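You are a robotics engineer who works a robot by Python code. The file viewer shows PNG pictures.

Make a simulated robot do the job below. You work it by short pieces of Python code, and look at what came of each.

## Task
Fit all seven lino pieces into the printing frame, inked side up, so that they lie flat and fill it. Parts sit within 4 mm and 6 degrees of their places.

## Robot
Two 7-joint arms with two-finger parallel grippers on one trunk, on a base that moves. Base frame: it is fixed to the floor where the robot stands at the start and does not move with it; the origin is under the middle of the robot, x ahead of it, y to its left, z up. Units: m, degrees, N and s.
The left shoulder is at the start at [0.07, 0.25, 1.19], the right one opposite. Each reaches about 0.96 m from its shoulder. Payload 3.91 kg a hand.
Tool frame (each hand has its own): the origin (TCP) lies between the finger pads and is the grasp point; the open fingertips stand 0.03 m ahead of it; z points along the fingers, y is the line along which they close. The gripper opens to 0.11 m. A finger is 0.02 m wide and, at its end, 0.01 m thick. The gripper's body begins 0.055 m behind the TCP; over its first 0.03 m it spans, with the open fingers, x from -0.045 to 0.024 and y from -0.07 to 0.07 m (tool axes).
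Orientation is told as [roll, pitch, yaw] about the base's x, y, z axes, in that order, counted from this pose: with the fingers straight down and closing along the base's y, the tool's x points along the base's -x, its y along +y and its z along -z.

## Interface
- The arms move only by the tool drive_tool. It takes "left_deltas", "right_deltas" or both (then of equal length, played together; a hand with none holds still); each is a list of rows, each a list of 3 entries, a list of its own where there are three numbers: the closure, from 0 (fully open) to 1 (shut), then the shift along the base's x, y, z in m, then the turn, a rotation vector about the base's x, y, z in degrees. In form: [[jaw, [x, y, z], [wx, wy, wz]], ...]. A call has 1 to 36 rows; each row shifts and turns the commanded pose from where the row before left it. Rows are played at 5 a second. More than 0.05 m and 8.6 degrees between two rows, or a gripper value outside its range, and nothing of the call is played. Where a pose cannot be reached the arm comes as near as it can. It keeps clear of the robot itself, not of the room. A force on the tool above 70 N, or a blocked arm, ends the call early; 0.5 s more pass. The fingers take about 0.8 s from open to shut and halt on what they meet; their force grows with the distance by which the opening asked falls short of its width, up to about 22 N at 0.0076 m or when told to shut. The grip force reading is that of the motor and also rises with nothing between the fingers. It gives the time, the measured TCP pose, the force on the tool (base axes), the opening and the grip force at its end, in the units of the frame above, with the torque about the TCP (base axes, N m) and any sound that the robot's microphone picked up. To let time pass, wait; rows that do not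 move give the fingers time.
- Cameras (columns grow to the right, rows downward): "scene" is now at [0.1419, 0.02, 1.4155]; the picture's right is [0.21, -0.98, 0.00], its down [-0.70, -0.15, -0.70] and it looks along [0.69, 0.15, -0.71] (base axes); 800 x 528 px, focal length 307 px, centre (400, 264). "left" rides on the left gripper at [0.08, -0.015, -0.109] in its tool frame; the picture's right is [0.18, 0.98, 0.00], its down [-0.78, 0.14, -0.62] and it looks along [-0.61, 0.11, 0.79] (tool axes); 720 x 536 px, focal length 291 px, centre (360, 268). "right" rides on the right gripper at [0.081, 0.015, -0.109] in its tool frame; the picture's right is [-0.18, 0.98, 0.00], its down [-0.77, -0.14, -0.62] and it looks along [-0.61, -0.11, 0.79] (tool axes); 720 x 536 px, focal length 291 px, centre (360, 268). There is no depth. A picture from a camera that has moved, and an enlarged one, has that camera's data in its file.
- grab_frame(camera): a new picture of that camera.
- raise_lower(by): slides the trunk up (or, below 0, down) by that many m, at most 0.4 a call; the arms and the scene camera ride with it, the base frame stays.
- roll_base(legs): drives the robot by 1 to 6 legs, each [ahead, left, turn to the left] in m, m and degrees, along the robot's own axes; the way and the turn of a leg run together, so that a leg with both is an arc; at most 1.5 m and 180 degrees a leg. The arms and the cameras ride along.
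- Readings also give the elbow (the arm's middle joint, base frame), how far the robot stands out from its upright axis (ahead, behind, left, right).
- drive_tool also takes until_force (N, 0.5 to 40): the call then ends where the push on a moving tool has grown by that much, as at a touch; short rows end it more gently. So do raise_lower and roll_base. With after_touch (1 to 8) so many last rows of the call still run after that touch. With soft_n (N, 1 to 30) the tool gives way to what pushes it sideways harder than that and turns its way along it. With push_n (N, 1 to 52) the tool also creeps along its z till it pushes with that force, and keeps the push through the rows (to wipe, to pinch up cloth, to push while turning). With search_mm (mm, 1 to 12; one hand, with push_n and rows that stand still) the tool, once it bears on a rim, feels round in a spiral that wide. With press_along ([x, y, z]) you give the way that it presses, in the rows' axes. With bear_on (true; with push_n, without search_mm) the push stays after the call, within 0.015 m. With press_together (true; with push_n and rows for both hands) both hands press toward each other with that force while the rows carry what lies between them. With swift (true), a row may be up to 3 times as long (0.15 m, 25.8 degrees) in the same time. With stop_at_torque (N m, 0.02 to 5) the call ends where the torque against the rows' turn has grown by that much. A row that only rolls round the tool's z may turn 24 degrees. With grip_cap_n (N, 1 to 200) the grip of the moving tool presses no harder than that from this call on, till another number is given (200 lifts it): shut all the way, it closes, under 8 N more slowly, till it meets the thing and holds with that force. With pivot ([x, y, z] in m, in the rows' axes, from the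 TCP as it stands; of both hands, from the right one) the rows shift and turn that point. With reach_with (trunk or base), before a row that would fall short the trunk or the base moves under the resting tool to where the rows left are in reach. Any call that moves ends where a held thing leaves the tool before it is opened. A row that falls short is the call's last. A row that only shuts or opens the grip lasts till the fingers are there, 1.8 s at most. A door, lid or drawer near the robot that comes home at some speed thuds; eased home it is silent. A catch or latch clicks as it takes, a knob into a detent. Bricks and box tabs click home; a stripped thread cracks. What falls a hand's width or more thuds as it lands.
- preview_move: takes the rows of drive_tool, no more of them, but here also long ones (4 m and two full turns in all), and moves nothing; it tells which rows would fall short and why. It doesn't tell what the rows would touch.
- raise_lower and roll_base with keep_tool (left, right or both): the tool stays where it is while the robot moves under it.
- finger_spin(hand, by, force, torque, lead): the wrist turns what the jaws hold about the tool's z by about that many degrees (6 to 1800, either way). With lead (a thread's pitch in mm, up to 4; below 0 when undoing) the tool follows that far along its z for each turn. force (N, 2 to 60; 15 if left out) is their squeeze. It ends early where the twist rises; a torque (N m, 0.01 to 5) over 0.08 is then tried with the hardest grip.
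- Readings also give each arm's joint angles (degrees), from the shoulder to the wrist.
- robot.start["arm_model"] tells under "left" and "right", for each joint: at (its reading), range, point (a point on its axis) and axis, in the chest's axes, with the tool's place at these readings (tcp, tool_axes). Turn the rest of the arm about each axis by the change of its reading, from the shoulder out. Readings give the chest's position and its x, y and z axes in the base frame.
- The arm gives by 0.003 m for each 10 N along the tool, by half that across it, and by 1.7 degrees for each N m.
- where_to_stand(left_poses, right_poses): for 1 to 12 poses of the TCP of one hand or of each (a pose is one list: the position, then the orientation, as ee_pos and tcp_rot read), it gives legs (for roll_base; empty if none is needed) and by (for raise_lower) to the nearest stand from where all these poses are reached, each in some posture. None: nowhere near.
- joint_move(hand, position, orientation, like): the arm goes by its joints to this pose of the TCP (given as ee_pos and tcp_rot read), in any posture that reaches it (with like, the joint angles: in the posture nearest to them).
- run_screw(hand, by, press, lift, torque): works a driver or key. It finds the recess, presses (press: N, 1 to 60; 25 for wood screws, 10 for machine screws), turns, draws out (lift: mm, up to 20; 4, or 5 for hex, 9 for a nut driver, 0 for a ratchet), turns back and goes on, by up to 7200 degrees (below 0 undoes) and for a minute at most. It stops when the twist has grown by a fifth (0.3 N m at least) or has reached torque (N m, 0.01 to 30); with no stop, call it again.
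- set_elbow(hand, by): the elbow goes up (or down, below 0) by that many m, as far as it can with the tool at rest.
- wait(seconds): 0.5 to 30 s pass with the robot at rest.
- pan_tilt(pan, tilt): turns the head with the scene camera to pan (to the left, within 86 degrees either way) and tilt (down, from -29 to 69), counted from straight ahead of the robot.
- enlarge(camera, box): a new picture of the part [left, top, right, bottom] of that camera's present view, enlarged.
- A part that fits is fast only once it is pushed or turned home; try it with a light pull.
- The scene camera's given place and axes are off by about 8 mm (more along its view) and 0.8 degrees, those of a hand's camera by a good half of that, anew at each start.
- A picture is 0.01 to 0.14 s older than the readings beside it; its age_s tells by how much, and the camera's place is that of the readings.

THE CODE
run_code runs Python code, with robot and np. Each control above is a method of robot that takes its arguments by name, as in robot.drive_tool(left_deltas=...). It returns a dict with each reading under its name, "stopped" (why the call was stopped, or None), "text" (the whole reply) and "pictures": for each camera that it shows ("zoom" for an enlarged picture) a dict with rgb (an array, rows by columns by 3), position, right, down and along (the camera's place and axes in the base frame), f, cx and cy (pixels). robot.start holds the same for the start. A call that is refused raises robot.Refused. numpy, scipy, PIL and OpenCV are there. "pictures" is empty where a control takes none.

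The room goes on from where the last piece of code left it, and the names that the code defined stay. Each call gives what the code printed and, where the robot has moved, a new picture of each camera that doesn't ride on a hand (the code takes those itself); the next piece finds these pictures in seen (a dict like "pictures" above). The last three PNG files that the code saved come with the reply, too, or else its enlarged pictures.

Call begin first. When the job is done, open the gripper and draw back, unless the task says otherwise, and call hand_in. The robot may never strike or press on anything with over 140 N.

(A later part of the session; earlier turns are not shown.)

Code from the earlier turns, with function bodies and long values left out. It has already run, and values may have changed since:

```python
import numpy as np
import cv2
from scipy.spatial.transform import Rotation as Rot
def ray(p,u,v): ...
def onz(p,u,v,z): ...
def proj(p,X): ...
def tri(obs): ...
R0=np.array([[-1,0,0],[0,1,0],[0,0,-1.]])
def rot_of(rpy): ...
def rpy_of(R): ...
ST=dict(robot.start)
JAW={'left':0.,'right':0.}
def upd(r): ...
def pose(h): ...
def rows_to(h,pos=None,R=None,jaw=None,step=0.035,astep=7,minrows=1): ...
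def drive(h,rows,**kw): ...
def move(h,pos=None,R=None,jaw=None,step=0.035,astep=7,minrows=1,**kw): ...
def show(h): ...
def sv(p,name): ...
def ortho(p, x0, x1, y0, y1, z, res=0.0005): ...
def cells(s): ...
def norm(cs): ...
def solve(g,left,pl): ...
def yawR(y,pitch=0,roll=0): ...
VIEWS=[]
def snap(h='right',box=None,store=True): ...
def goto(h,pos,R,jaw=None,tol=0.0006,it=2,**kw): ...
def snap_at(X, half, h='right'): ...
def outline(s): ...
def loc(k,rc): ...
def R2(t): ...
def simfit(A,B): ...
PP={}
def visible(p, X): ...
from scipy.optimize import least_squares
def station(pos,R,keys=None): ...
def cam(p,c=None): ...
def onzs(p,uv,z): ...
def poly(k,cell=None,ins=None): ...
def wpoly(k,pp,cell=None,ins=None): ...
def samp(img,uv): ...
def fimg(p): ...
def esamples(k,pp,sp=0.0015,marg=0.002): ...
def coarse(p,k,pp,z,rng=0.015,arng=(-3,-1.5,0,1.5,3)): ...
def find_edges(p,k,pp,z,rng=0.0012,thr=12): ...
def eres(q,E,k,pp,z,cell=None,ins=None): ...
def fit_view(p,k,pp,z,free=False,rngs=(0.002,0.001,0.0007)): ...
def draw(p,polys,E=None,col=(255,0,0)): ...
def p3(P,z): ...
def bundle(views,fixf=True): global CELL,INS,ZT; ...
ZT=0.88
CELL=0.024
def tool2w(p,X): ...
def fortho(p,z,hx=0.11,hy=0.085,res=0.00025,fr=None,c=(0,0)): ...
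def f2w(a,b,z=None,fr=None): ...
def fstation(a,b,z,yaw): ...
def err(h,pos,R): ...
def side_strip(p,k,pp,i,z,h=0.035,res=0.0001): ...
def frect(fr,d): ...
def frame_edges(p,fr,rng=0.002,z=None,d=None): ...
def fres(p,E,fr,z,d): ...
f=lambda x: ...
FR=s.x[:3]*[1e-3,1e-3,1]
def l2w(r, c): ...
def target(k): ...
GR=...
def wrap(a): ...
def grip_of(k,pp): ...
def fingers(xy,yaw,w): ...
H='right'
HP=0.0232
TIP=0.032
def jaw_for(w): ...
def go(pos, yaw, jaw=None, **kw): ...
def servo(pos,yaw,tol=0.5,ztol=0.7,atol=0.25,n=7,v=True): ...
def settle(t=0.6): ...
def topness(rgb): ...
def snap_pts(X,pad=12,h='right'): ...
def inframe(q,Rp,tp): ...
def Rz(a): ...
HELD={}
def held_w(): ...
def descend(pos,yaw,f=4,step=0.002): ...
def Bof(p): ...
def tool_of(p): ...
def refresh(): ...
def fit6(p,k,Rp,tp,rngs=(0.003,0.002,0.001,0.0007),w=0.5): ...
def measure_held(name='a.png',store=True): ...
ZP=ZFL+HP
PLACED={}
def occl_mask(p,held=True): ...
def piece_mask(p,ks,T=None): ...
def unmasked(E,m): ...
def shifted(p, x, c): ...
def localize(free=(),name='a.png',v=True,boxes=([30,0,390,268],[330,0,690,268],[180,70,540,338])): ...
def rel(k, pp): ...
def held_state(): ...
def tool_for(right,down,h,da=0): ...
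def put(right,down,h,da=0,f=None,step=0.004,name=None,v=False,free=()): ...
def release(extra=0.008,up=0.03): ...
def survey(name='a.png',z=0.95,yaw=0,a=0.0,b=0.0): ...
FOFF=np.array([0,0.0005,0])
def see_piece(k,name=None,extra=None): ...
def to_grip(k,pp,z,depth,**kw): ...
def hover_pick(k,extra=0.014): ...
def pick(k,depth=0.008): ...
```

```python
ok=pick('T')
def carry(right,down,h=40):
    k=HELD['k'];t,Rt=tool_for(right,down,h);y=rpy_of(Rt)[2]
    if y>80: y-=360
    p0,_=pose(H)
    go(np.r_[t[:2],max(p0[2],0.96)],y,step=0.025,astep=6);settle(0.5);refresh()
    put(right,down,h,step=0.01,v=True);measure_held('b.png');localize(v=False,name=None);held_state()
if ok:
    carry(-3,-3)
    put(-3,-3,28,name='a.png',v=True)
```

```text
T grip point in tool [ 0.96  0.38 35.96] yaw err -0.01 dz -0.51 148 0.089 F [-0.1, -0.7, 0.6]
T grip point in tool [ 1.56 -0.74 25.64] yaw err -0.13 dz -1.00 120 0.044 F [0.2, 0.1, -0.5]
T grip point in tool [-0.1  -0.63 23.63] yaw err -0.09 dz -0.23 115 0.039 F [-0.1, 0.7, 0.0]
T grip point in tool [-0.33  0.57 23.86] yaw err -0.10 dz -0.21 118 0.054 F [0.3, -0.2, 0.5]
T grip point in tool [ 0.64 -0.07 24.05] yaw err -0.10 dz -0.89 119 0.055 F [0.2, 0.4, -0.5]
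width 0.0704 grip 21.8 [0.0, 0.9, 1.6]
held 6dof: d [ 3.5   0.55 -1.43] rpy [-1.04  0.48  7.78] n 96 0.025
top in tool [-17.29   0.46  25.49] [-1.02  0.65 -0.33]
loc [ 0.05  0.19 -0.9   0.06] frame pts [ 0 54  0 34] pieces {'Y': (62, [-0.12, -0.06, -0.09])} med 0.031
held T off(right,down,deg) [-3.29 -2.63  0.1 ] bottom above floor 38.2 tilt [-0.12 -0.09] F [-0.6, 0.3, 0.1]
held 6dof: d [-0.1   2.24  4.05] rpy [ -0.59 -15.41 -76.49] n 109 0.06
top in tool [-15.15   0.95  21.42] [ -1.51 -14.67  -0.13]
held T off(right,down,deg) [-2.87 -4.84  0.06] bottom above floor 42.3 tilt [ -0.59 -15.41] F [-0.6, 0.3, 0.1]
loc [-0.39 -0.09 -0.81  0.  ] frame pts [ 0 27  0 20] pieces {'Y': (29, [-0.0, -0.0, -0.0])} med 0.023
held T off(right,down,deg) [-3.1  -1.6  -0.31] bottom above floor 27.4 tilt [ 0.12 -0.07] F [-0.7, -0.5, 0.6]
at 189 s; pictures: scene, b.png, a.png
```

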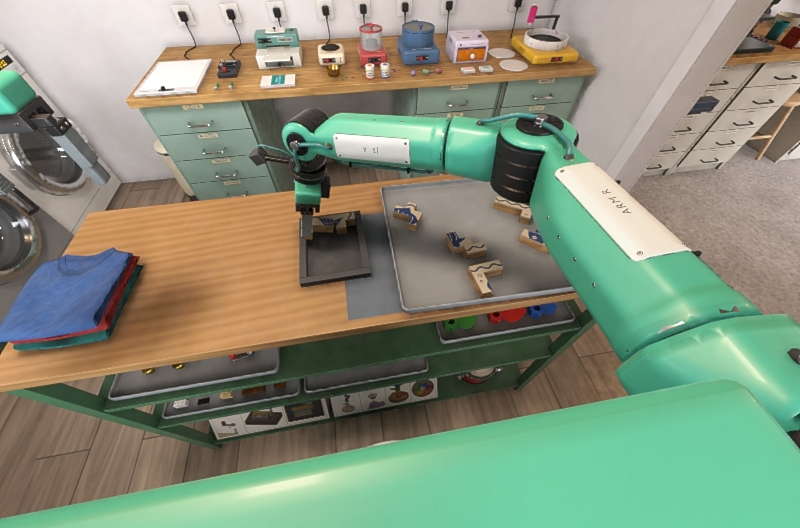

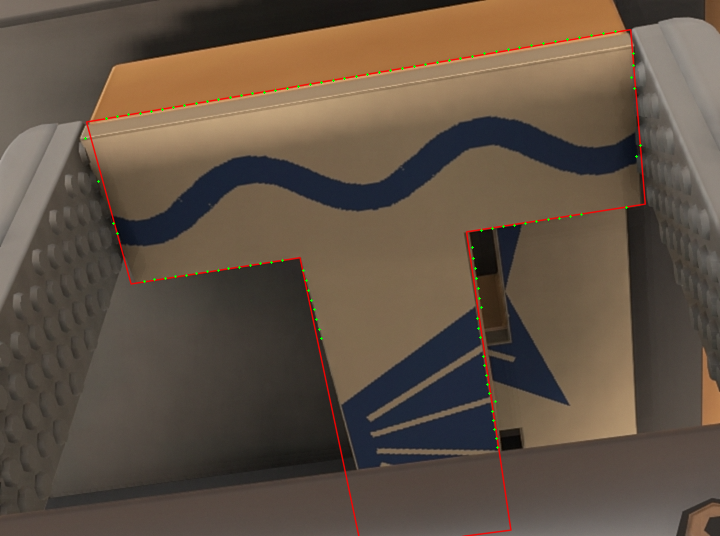

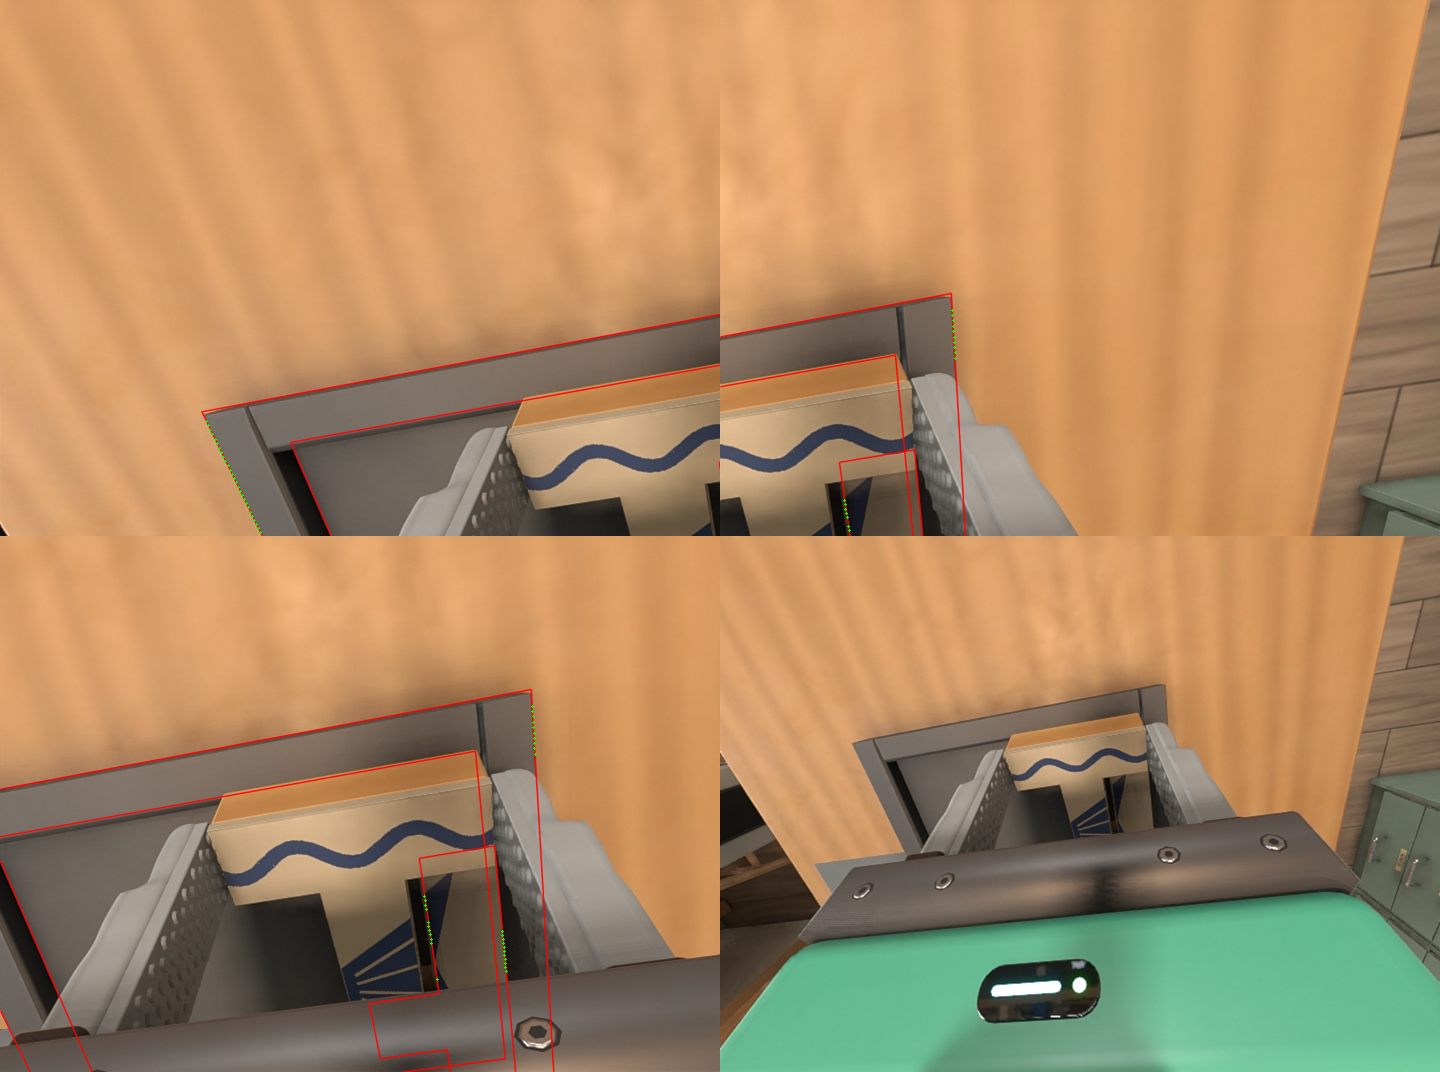

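```python
show(H)
drive(H,[[1.0,[0,0,0.005],[0,0,0]]]*5);settle(0.5);refresh()
move(H,pose(H)[0],yawR(-76.5),astep=3);settle();refresh();show(H)
# print templates from tray views
def blueness(c): return (c[...,2]-c[...,0])/(c[...,2]+c[...,0]+1)
PR={};ims=[]
best={'T':66,'V':67,'W':41,'Y':17,'L':29,'P':30,'F':38}
for k,j in best.items():
    p=VIEWS[j];pp,E,m=fit_view(p,k,PP[k],ZT)
    R6,t6,E,m=fit6(p,k,Rz(pp[2]),np.r_[pp[:2],ZT],rngs=(0.0007,0.0007),w=5)
    q=inframe(cam(p),R6,t6);res=0.0001;h=0.065
    o=ortho(q,-h,h,-h,h,0,res).astype(np.float32);b=cv2.GaussianBlur(blueness(o),(0,0),1.5)
    msk=np.zeros(b.shape,np.uint8);cv2.fillPoly(msk,[np.round((h-poly(k)[0][:,::-1])/res).astype(np.int32)],1);msk=cv2.erode(msk,np.ones((31,31),np.uint8))
    o2=cv2.GaussianBlur(o[...,0],(0,0),1.2);inb=(b>0.05)&(msk>0);inc=(b<-0.15)&(msk>0)
    thr=(np.median(o2[inb])+np.median(o2[inc]))/2
    cs,_=cv2.findContours((o2<thr).astype(np.uint8),cv2.RETR_LIST,cv2.CHAIN_APPROX_NONE)
    g=cv2.GaussianBlur(o[...,0],(0,0),3);gy,gx=np.gradient(g);pts=[]
    for c in cs:
        for u,v in c[::14,0]:
            if not msk[v,u]: continue
            n=np.array([gy[v,u],gx[v,u]]);
            if np.linalg.norm(n)<6: continue
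            n/=np.linalg.norm(n);vv,uu=v+0.5*n[0],u+0.5*n[1]
            if b[int(v-5*n[0]),int(u-5*n[1])]<0: continue
            pts.append([h-vv*res,h-uu*res,-n[0],-n[1]])   # normal: blue -> cream
    PR[k]=np.array(pts);im=np.clip(o,0,255).astype(np.uint8)
    for a in pts: cv2.circle(im,(int((h-a[1])/res),int((h-a[0])/res)),4,(0,255,0),-1)
    ims.append(cv2.resize(im,(390,390),interpolation=cv2.INTER_AREA));print(k,len(pts),round(m,3))
ims.append(ims[0]*0);sv(np.vstack([np.hstack(ims[:4]),np.hstack(ims[4:])]),'a.png')
```

```text
right pos [0.7360147271044242, 0.3998016974110062, 0.9303397300962322] rot [1.7155023180363038, 14.585088632143348, -76.23430723277976] F [-0.7, -0.5, 0.6] w 0.0704 gf 21.4 q [86.2, 4.7, -95.1, 66.2, -85.4, 70.0, -31.3] t 189.4
right pos [0.73607, 0.40018, 0.95677] rot [-0.246, 0.0, -76.426] F [0.0, -0.3, -1.0] w 0.0704 gf 21.9 q [91.0, -2.5, -98.6, 58.7, -84.5, 82.9, -31.0] t 193.1
T 203 0.054
V 166 0.032
W 161 0.088
Y 96 0.054
L 150 0.03
P 168 0.1
F 139 0.072
at 193 s; pictures: scene, a.png
```

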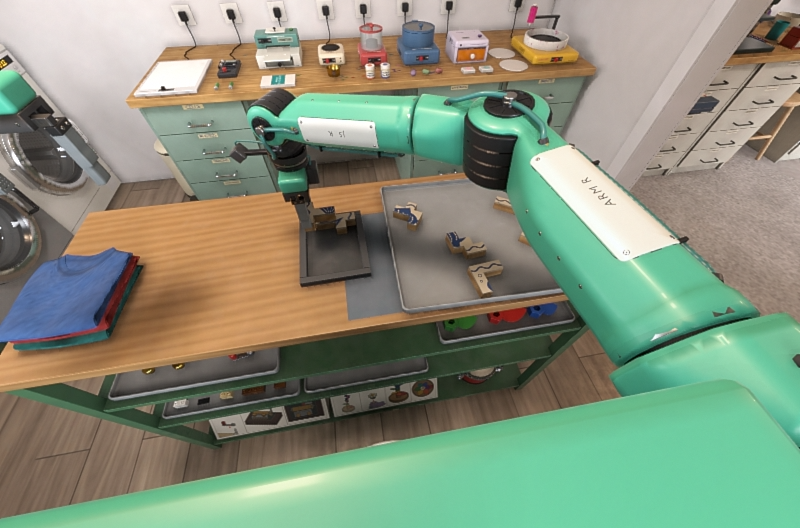

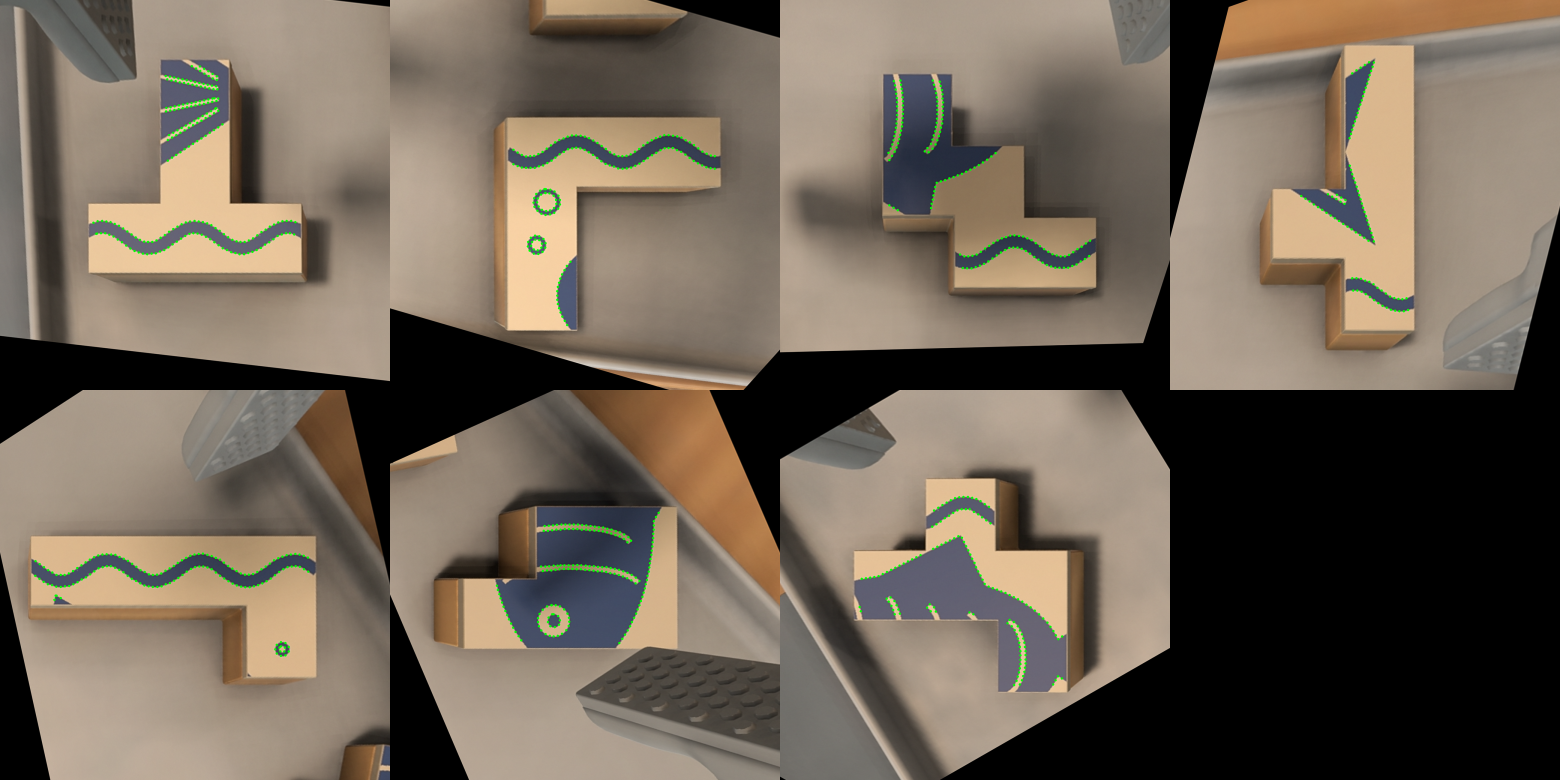

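```python
find_outline=find_edges
def find_edges(p,k,pp,z,rng=0.0012,thr=12):
    q=cam(p)
    E=find_outline(p,k,pp,z,min(rng,0.0015),thr)
    if len(E) and rng>0.00075:
        P,n=wpoly(k,pp);sil=((q['position'][:2]-P)*n).sum(1)<0;E=E[sil[E[:,2].astype(int)]]
    R=R2(pp[2]);X=PR[k][:,:2]@R.T+pp[:2];N=PR[k][:,2:]@R.T
    s=np.arange(-rng-0.0003,rng+0.00031,0.00005)
    W=X[:,None]+N[:,None]*s[None,:,None]
    uv=proj(q,np.concatenate([W,np.full(W.shape[:2]+(1,),z)],-1));c=samp(fimg(p),uv);H_,W_=p['rgb'].shape[:2]
    ok=(uv[...,0].min(1)>1)&(uv[...,0].max(1)<W_-2)&(uv[...,1].min(1)>1)&(uv[...,1].max(1)<H_-2)
    c=np.nan_to_num(c);g=c[:,8:,0]-c[:,:-8,0];bl=blueness(c);gb=bl[:,:-8]-bl[:,8:];out=[]
    for i in np.where(ok)[0]:
        gi=g[i]*(gb[i]>0.08);j=gi.argmax()
        if gi[j]<12 or j<2 or j>len(gi)-3 or bl[i,max(0,j-3):j+3].max()<-0.02: continue
        lo=hi=j
        while lo>0 and g[i,lo-1]>0.6*g[i,j]: lo-=1
        while hi<len(gi)-1 and g[i,hi+1]>0.6*g[i,j]: hi+=1
        w=g[i,lo:hi+1]-0.6*g[i,j];jj=(w*np.arange(lo,hi+1)).sum()/w.sum()+4;j0=int(jj);f=jj-j0
        out.append([*(uv[i,j0]*(1-f)+uv[i,j0+1]*f),100+i,0])
    return np.vstack([E,np.array(out).reshape(-1,4)])
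def eres(q,E,k,pp,z,cell=None,ins=None):
    P,n=wpoly(k,pp,cell,ins);R=R2(pp[2]);i=E[:,2].astype(int)
    P=np.vstack([P,np.zeros((100-len(P),2)),PR[k][:,:2]@R.T+pp[:2]]);n=np.vstack([n,np.zeros((100-len(n),2)),PR[k][:,2:]@R.T])
    X=onzs(q,E[:,:2],z)[:,:2];return ((X-P[i])*n[i]).sum(1)*1e3
def fit6(p,k,Rp,tp,rngs=(0.002,0.001,0.0006,0.0005),w=1.0,mask=None):
    q=cam(p);fimg(q);Z=np.zeros(3);R_,t_=Rp,tp;x=np.zeros(6)
    def T(x): return R_@Rot.from_rotvec(x[3:],degrees=True).as_matrix(),t_+R_@x[:3]*1e-3
    for it,rng in enumerate(rngs):
        E=find_edges(inframe(q,*T(x)),k,Z,0,rng)
        if mask is not None: E=unmasked(E,mask)
        ww=5 if it==0 else w
        s=least_squares(lambda x:np.r_[eres(inframe(q,*T(x)),E,k,Z,0),x[2:5]*ww*0.2],x,loss='soft_l1',f_scale=0.1);x=s.x
    return (*T(x),E,np.median(abs(s.fun)))
def measure_held(name='a.png',store=True):
    refresh();k=HELD['k'];Rp,tp=held_w()
    p=snap_pts(p3(poly(k)[0],0)@Rp.T+tp);t,Rt=tool_of(p);Rp,tp=Rt@HELD['R'],t+Rt@HELD['t']
    R6,t6,E,m=fit6(p,k,Rp,tp,mask=occl_mask(p,held=False))
    ch=Rot.from_matrix(R6@Rp.T).as_rotvec(degrees=True)
    print('held fit: d',((t6-tp)*1e3).round(2),'turn',ch.round(2),'n',len(E),round(m,3),'| in tool',(Rt.T@(t6-t)*1e3).round(2),Rot.from_matrix(R0@Rt.T@R6).as_euler('xyz',degrees=True).round(2))
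    if name: sv(draw(p,[p3(poly(k)[0],0)@R6.T+t6],E),name)
    if np.linalg.norm(ch)>4 or m>0.15: raise RuntimeError('doubtful fit')
    if store: HELD['R']=Rt.T@R6;HELD['t']=Rt.T@(t6-t)
HELD['R']=R0.T@np.eye(3);HELD['t']=np.array([-0.0138,0.0005,0.024])
measure_held('b.png');measure_held('b.png')
localize(free=('Y',));print(rel('Y',PLACED['Y']));held_state()
```

```text
held fit: d [ 0.49 -1.94 -0.05] turn [ 3.92  2.   -0.43] n 194 0.065 | in tool [-15.8    0.53  24.05] [-1.04  4.28 -0.45]
Traceback (most recent call last):
  File "code35", line 46, in <module>
    measure_held('b.png');measure_held('b.png')
    ~~~~~~~~~~~~^^^^^^^^^
  File "code35", line 43, in measure_held
    if np.linalg.norm(ch)>4 or m>0.15: raise RuntimeError('doubtful fit')
                                       ^^^^^^^^^^^^^^^^^^^^^^^^^^^^^^^^^^
RuntimeError: doubtful fit
at 193 s; pictures: b.png
```

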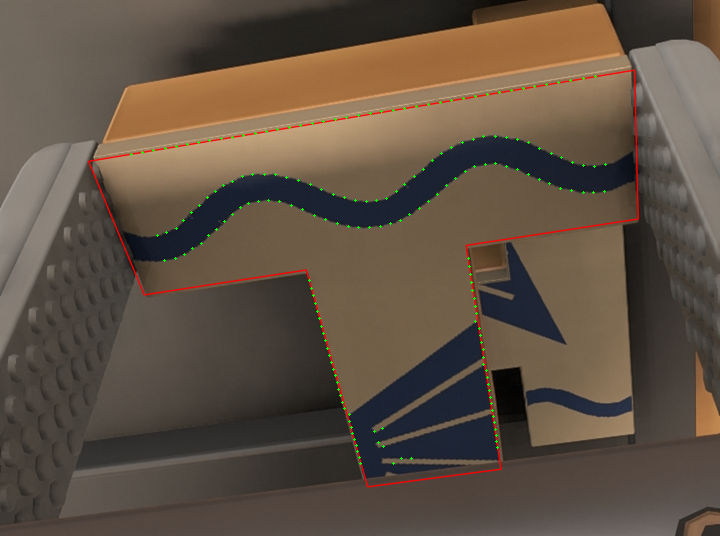

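```python
refresh();k='T'
Rp,tp=held_w();p=snap_pts(p3(poly(k)[0],0)@Rp.T+tp);m=occl_mask(p,held=False)
for i in range(4):
    Rp,tp,E,md=fit6(p,k,Rp,tp,mask=m,w=0.3);t,Rt=tool_of(p)
    print(len(E),round(md,3),(Rt.T@(tp-t)*1e3).round(2),Rot.from_matrix(R0@Rt.T@Rp).as_euler('xyz',degrees=True).round(2))
p2=dict(p);p2['rgb']=np.clip((p['rgb']/255.)**0.6*270,0,255).astype(np.uint8)
sv(cv2.resize(draw(p2,[p3(poly(k)[0],0)@Rp.T+tp,p3(poly(k)[0],-HP)@Rp.T+tp],E),None,fx=1.8,fy=1.8),'b.png')
z=snap('scene',[280,185,380,250],store=False);sv(z,'a.png')
```

```text
194 0.063 [-15.77   0.53  24.02] [-1.07  4.34 -0.46]
268 0.034 [-16.56   0.5   24.19] [-0.65 -0.08 -0.04]
268 0.034 [-16.56   0.5   24.2 ] [-0.65 -0.08 -0.03]
268 0.034 [-16.56   0.5   24.2 ] [-0.65 -0.08 -0.03]
at 193 s; pictures: b.png, a.png
```

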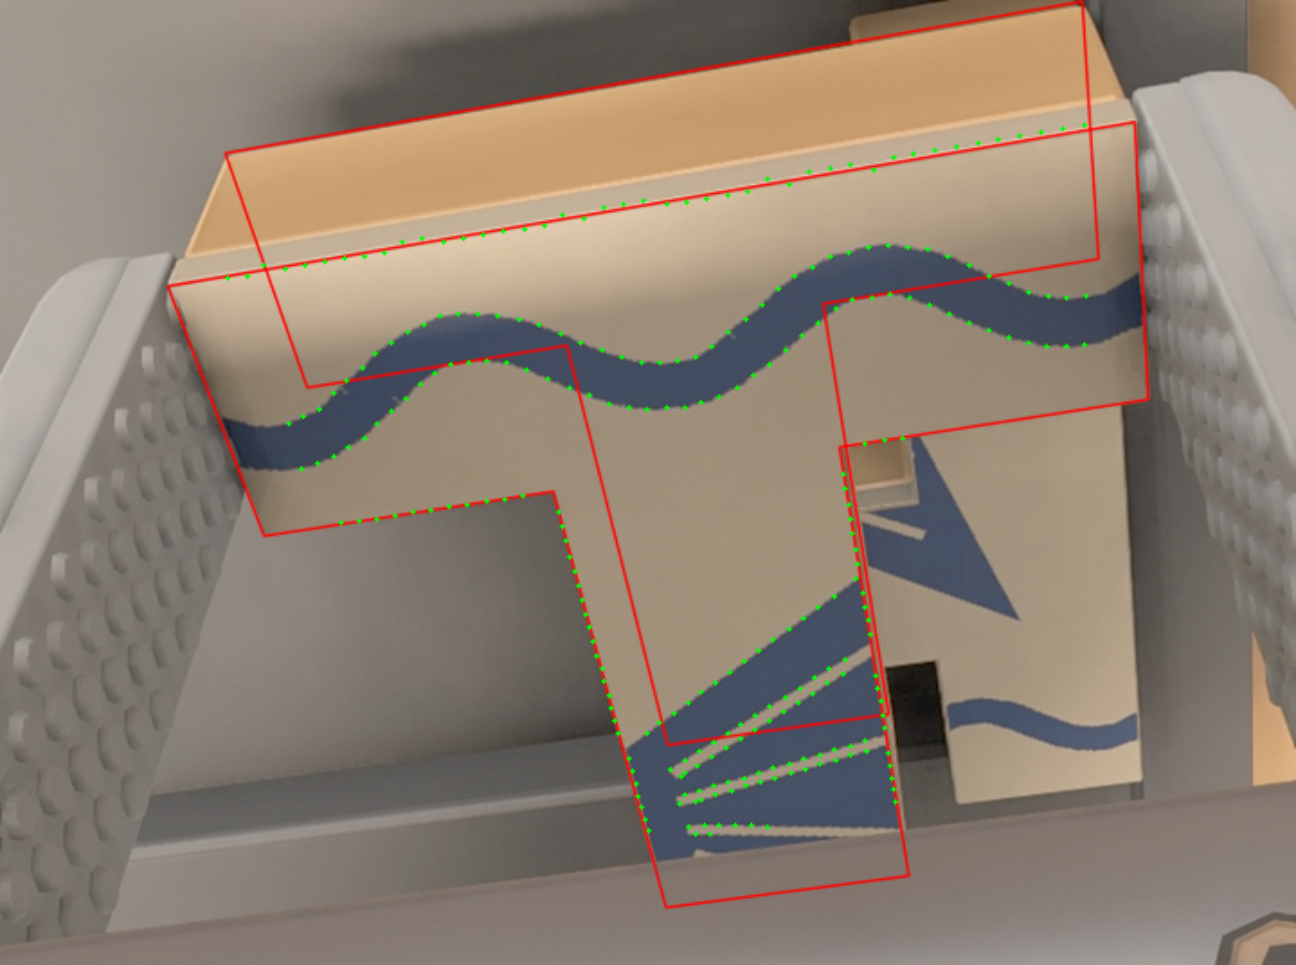

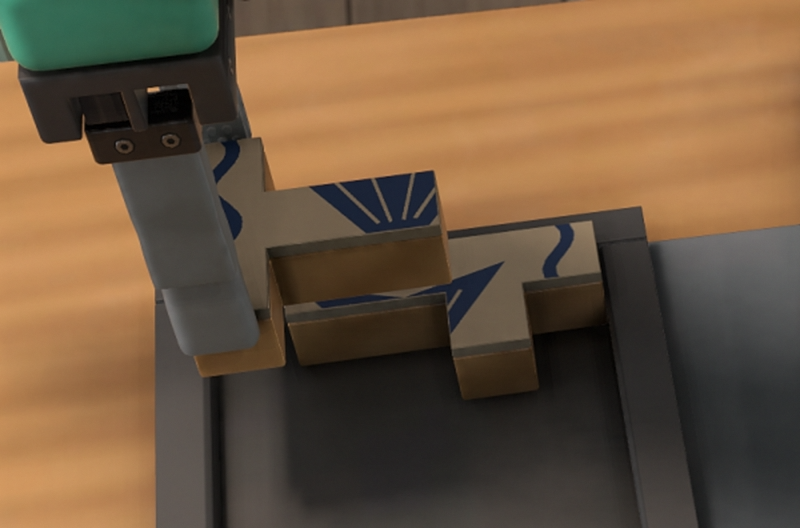

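```python
def coarse_print(p,k,Rp,tp,rng=0.005,mask=None):
    q=inframe(cam(p),Rp,tp);fi=fimg(p);bl=blueness(fi).astype(np.float32)
    if mask is not None: bl=np.where(mask>0,np.nan,bl).astype(np.float32)
    g=np.arange(-rng,rng+1e-6,0.0003);D=np.stack(np.meshgrid(g,g,indexing='ij'),-1).reshape(-1,1,2)
    X=PR[k][None,:,:2]+D;N=PR[k][None,:,2:]
    f=lambda Y: samp(bl,proj(q,np.concatenate([Y,np.zeros(Y.shape[:2]+(1,))],-1)))
    sc=np.nan_to_num(np.clip(f(X-N*0.0005)-f(X+N*0.0005),-0.3,0.3)).sum(1)
    return tp+Rp@np.r_[D[sc.argmax(),0],0]
def measure_held(name='a.png',store=True):
    refresh();k=HELD['k'];Rp,tp=held_w()
    p=snap_pts(p3(poly(k)[0],0)@Rp.T+tp);t,Rt=tool_of(p);Rp,tp=Rt@HELD['R'],t+Rt@HELD['t'];mk=occl_mask(p,held=False)
    R6,t6=Rp,coarse_print(p,k,Rp,tp,mask=mk)
    for i in range(2): R6,t6,E,m=fit6(p,k,R6,t6,rngs=(0.001,0.0008,0.0005),mask=mk,w=0.5)
    ch=Rot.from_matrix(R6@Rp.T).as_rotvec(degrees=True)
    print('held fit: d',((t6-tp)*1e3).round(2),'turn',ch.round(2),'n',len(E),round(m,3),'| in tool',(Rt.T@(t6-t)*1e3).round(2),Rot.from_matrix(R0@Rt.T@R6).as_euler('xyz',degrees=True).round(2))
    if name: sv(draw(p,[p3(poly(k)[0],0)@R6.T+t6,p3(poly(k)[0],-HP)@R6.T+t6],E),name)
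    if np.linalg.norm(ch)>3 or m>0.12: raise RuntimeError('doubtful fit')
    if store: HELD['R']=Rt.T@R6;HELD['t']=Rt.T@(t6-t)
measure_held(None)
localize(free=('Y',),name=None);print(rel('Y',PLACED['Y']));held_state()
put(-2.5,-3,35,v=True,step=0.006)
put(-2.5,-3,27,v=True,name='a.png')
```

```text
held fit: d [ 0.65 -2.66 -0.17] turn [-0.22  0.61 -0.05] n 267 0.031 | in tool [-16.54   0.51  24.17] [-0.65 -0.07 -0.05]
loc [ 0.49  0.08 -0.88  0.07] frame pts [ 0 74  0 49] pieces {'Y': (164, [-0.32, 0.56, -0.03])} med 0.046
[ 0.79 -0.13  0.1 ]
held T off(right,down,deg) [-3.65  5.34  0.09] bottom above floor 53.3 tilt [-0.89 -0.07] F [0.0, -0.3, -1.0]
loc [ 0.57  0.98 -0.89 -0.01] frame pts [ 0 48  0 30] pieces {'Y': (102, [0.14, -0.12, -0.07])} med 0.03
held T off(right,down,deg) [-2.78 -3.75  0.1 ] bottom above floor 34.3 tilt [0.07 0.2 ] F [0.6, -0.1, -1.7]
loc [-0.44  0.69 -1.1   0.01] frame pts [ 0 40  0 30] pieces {'Y': (99, [0.12, -0.12, -0.11])} med 0.027
held T off(right,down,deg) [-1.94 -2.62  0.07] bottom above floor 26.8 tilt [-0.08 -0.34] F [-0.3, -0.6, -0.7]
at 196 s; pictures: scene, a.png
```

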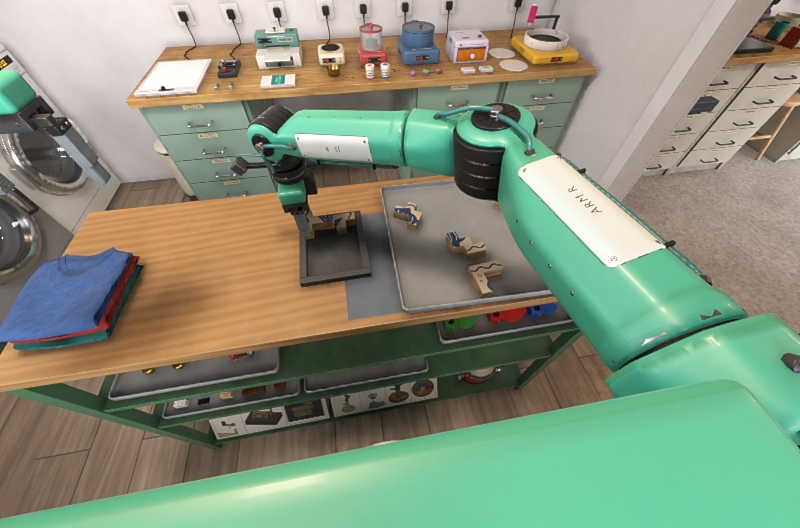

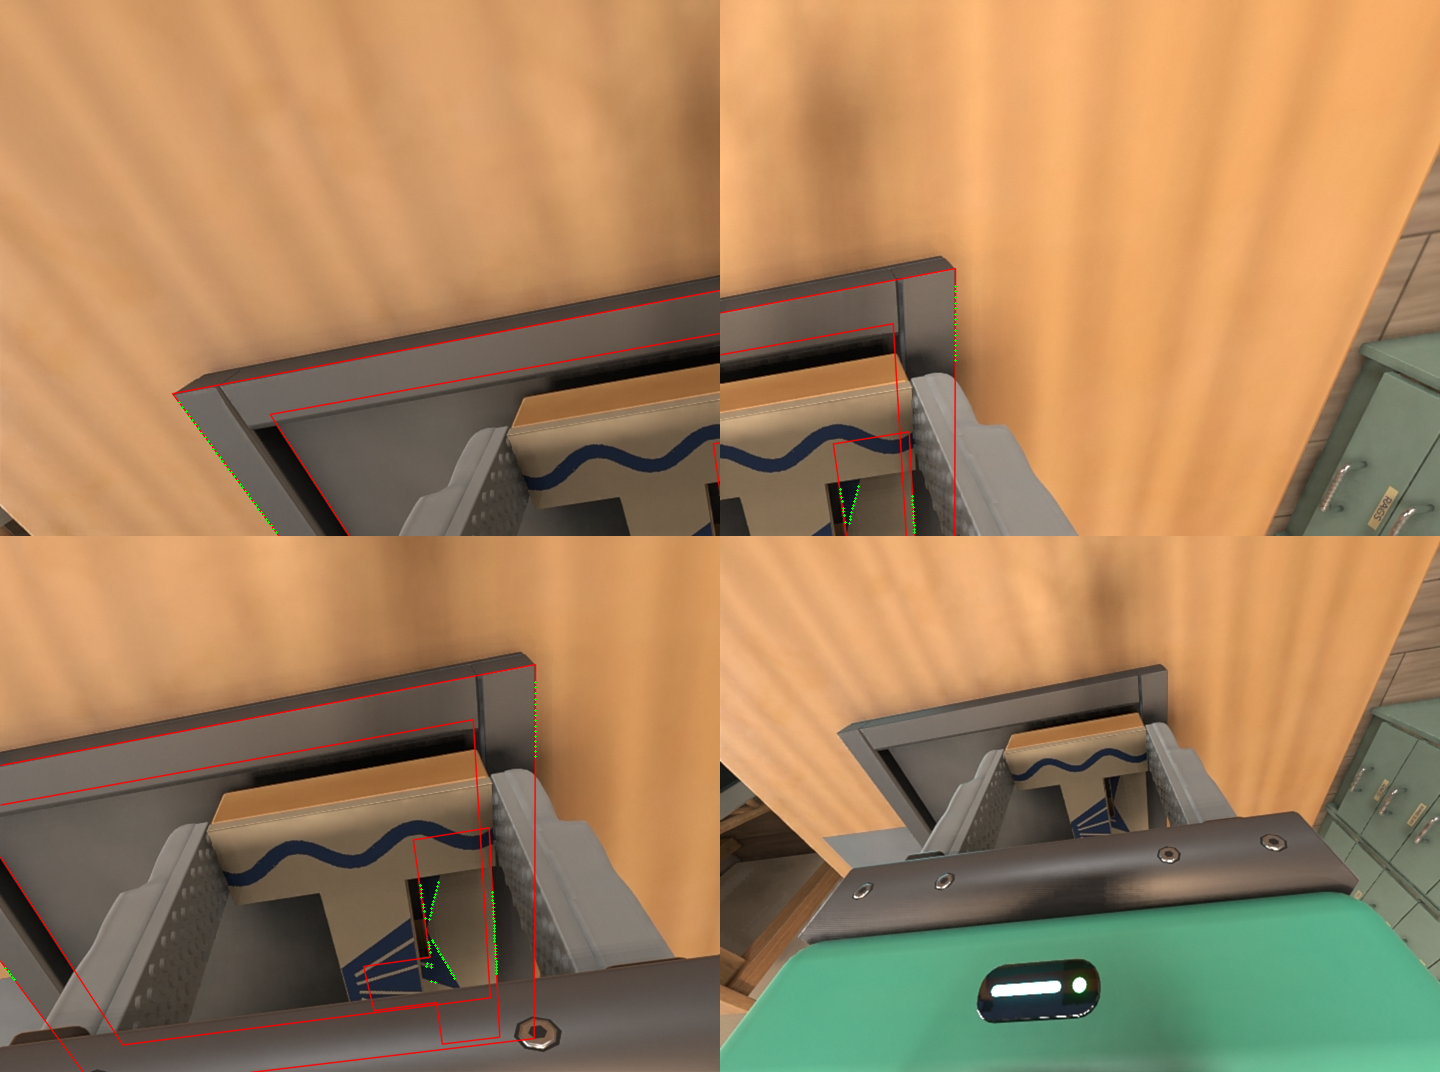

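```python
def setrel(k,right,down,da):
    t=target(k);PLACED[k]=np.r_[t[:2]+R2(FR[2])@np.array([right,-down])*1e-3,t[2]+da]
setrel('Y',0.96,0.49,0.14)
localize(name=None);held_state()
st=put(-2,-2.2,16,f=3,step=0.002)
if not st: st=put(-1,-0.3,15,f=3,step=0.001)
if not st: st=put(-1,-0.3,3,f=3,step=0.002,name='a.png',v=True)
z=snap('scene',[280,185,380,250],store=False);sv(z,'b.png')
```

```text
loc [-0.32  0.26 -1.07  0.03] frame pts [ 0 41  0 30] pieces {'Y': (96, [-0.03, -0.07, -0.07])} med 0.034
held T off(right,down,deg) [-1.92 -2.18  0.08] bottom above floor 26.8 tilt [-0.08 -0.34] F [-0.3, -0.6, -0.7]
held T off(right,down,deg) [-2.61 -2.07  0.14] bottom above floor 16.6 tilt [0.01 0.11] F [-0.2, 0.2, -0.1]
held T off(right,down,deg) [-0.97 -1.33 -0.47] bottom above floor 14.8 tilt [-0.02  0.1 ] F [0.3, 1.0, -0.8]
loc [-0.02  0.3  -1.05  0.01] frame pts [ 0 23  0 32] pieces {'Y': (76, [-0.03, -0.06, 0.03])} med 0.049
held T off(right,down,deg) [-1.29 -0.2   0.04] bottom above floor 2.7 tilt [ 0.32 -0.04] F [-0.1, 0.3, -1.0]
at 202 s; pictures: scene, a.png, b.png
```

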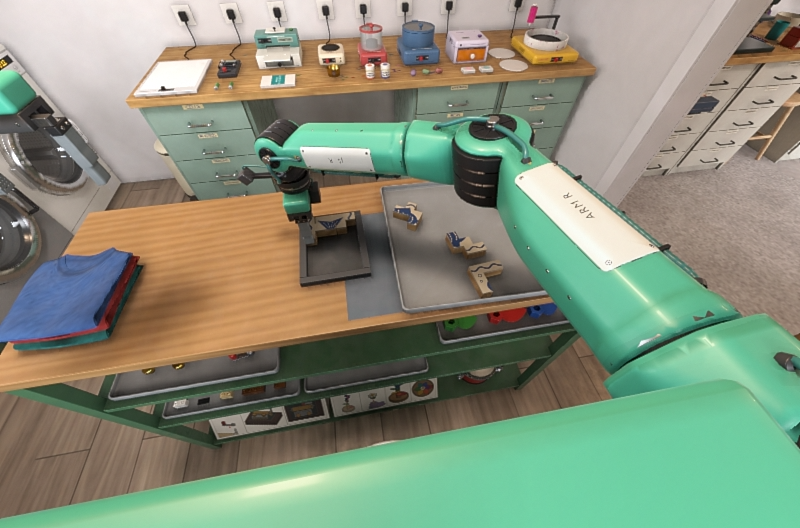

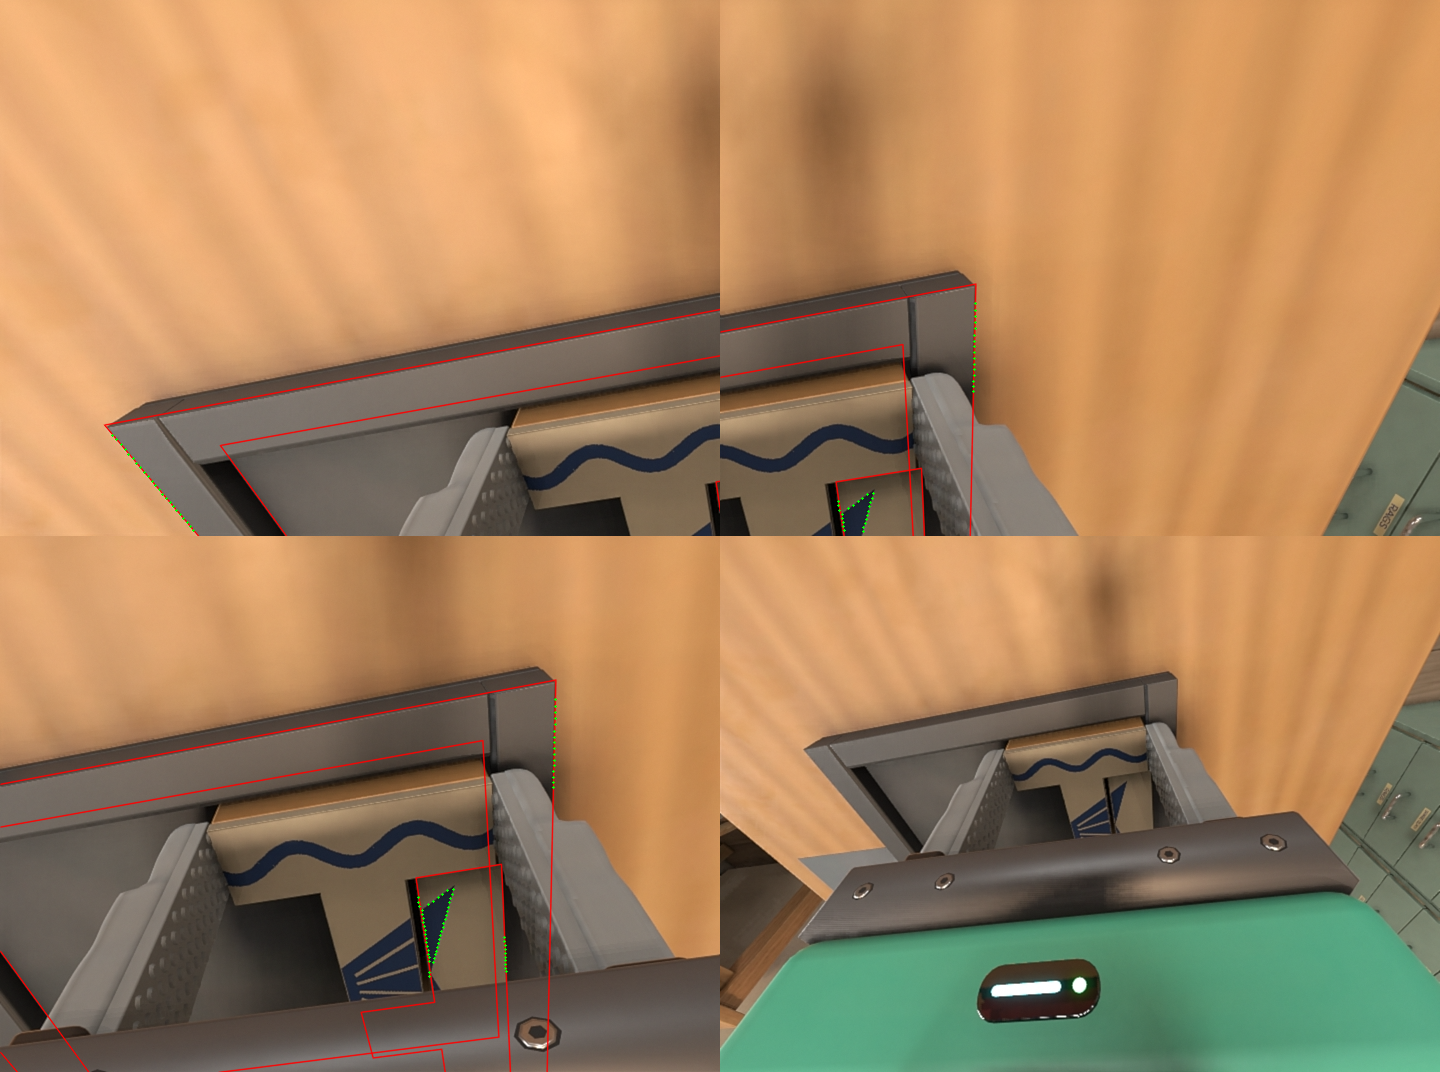

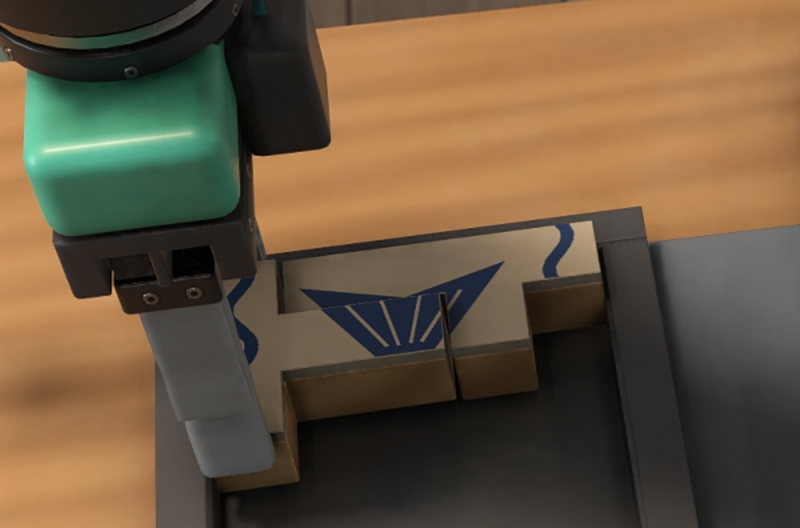

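```python
def seat(right,down,tol=0.45):
    put(right,down,1.5,f=3,step=0.001)
    put(right,down,-2,f=2.5,step=0.001)
    for i in range(2):
        Rp,tp=held_w();o=rel(HELD['k'],np.r_[tp[:2],Rot.from_matrix(Rp).as_euler('xyz',degrees=True)[2]])
        if np.abs(o[:2]-[right,down]).max()<tol: break
        put(right,down,max(0.1,(tp[2]-ZP)*1e3),f=3,step=0.001)
seat(0.6,-0.6)
release();survey(a=0.03)
```

```text
held T off(right,down,deg) [ 0.73 -0.15  0.02] bottom above floor 1.5 tilt [-0.23 -0.07] F [-0.7, 0.3, -0.4]
STOPPED stopped in row 4 (right hand): the force on the tool changed by as much as was asked; the commanded pose now lies on the row's line, as far along as the tool got
held T off(right,down,deg) [ 0.95 -0.5  -0.02] bottom above floor -0.1 tilt [-0.32  0.02] F [0.7, -1.2, 1.3]
open 0.079 [0.3, -0.4, 0.0] []
Y [0.91 0.57 0.12]
T [ 0.86 -0.72 -0.13]
at 213 s; pictures: scene, a.png
```

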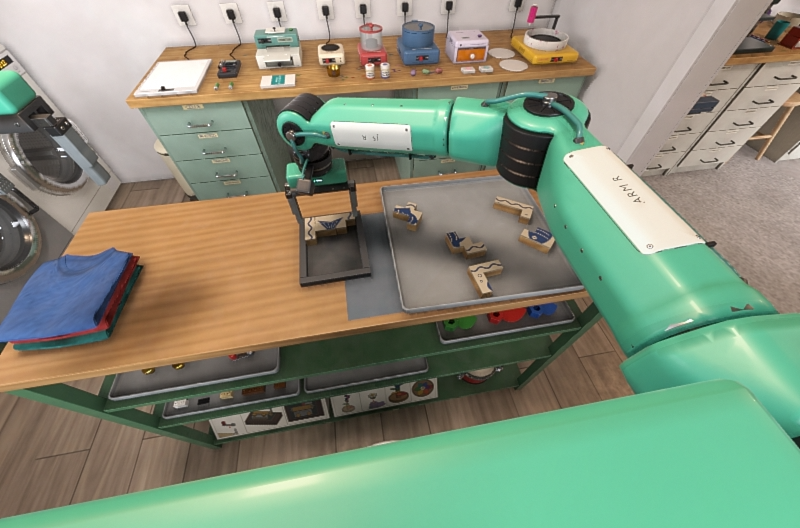

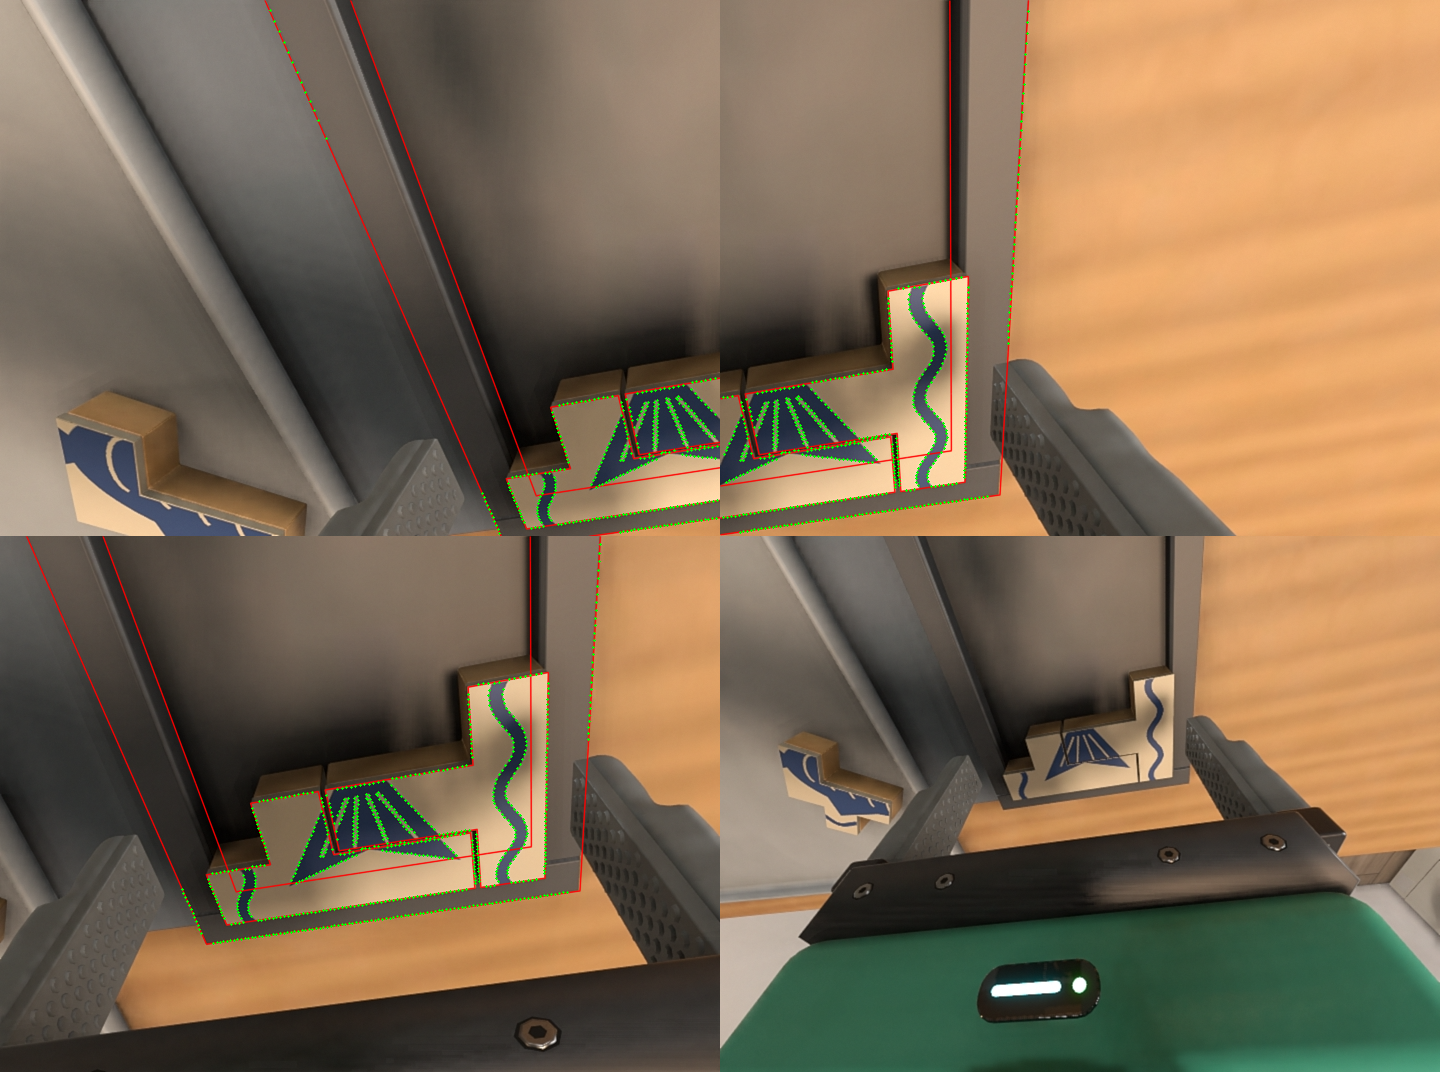

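```python
def see_piece(k,name=None,extra=None):
    p=snap_pts(p3(wpoly(k,PP[k])[0],ZT),pad=30);t,Rt=tool_of(p)
    ST[H+'_ee_pos']=t.tolist();ST[H+'_tcp_rot']=rpy_of(Rt).tolist()
    m=occl_mask(p,held=False);q=cam(p)
    c=coarse_print(p,k,Rz(PP[k][2]),np.r_[PP[k][:2],ZT],mask=m);x=np.r_[c[:2]*1e3,PP[k][2],0]
    for rng in (0.0012,0.001,0.0006):
        E=unmasked(find_edges(p,k,x[:3]*[1e-3,1e-3,1],ZT+x[3]*1e-3,rng),m)
        s=least_squares(lambda x:np.r_[eres(q,E,k,x[:3]*[1e-3,1e-3,1],ZT+x[3]*1e-3),x[3]*0.3],x,loss='soft_l1',f_scale=0.1);x=s.x
    pp=x[:3]*[1e-3,1e-3,1];z=ZT+x[3]*1e-3
    xy,y,w=grip_of(k,pp);g=Rt.T@(np.r_[xy,z]-t)-FOFF
    print(k,'grip point in tool',(g*1e3).round(2).tolist(),'yaw err %.2f'%wrap(y-rpy_of(Rt)[2]),'dz %.2f'%x[3],len(E),round(np.median(abs(s.fun)),3),'F',ST[H+'_ft_force'])
    if name: sv(draw(p,[p3(wpoly(k,pp)[0],z)]+[p3(f,z) for f in fingers(xy,y,ST[H+'_width'])],E),name)
    return pp,z,g
hover_pick('F',extra=0.012)
```

```text
F grip point in tool [1.42, -0.72, 52.0] yaw err 0.50 dz -0.30 253 0.046 F [0.0, 0.1, -0.5]
F grip point in tool [0.33, 0.99, 36.71] yaw err -0.01 dz 0.09 245 0.049 F [-0.3, 0.8, 0.0]
right pos [0.8209259825881725, 0.1721219453071914, 0.9146856573315129] rot [-0.15221699852628742, 0.11803794879204718, -110.32587905229832] F [-0.3, 0.8, 0.0] w 0.0594 gf 0.0 q [89.4, 24.4, -102.0, 72.5, -86.6, 77.7, -9.9] t 221.2
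at 221 s; pictures: scene, a.png
```

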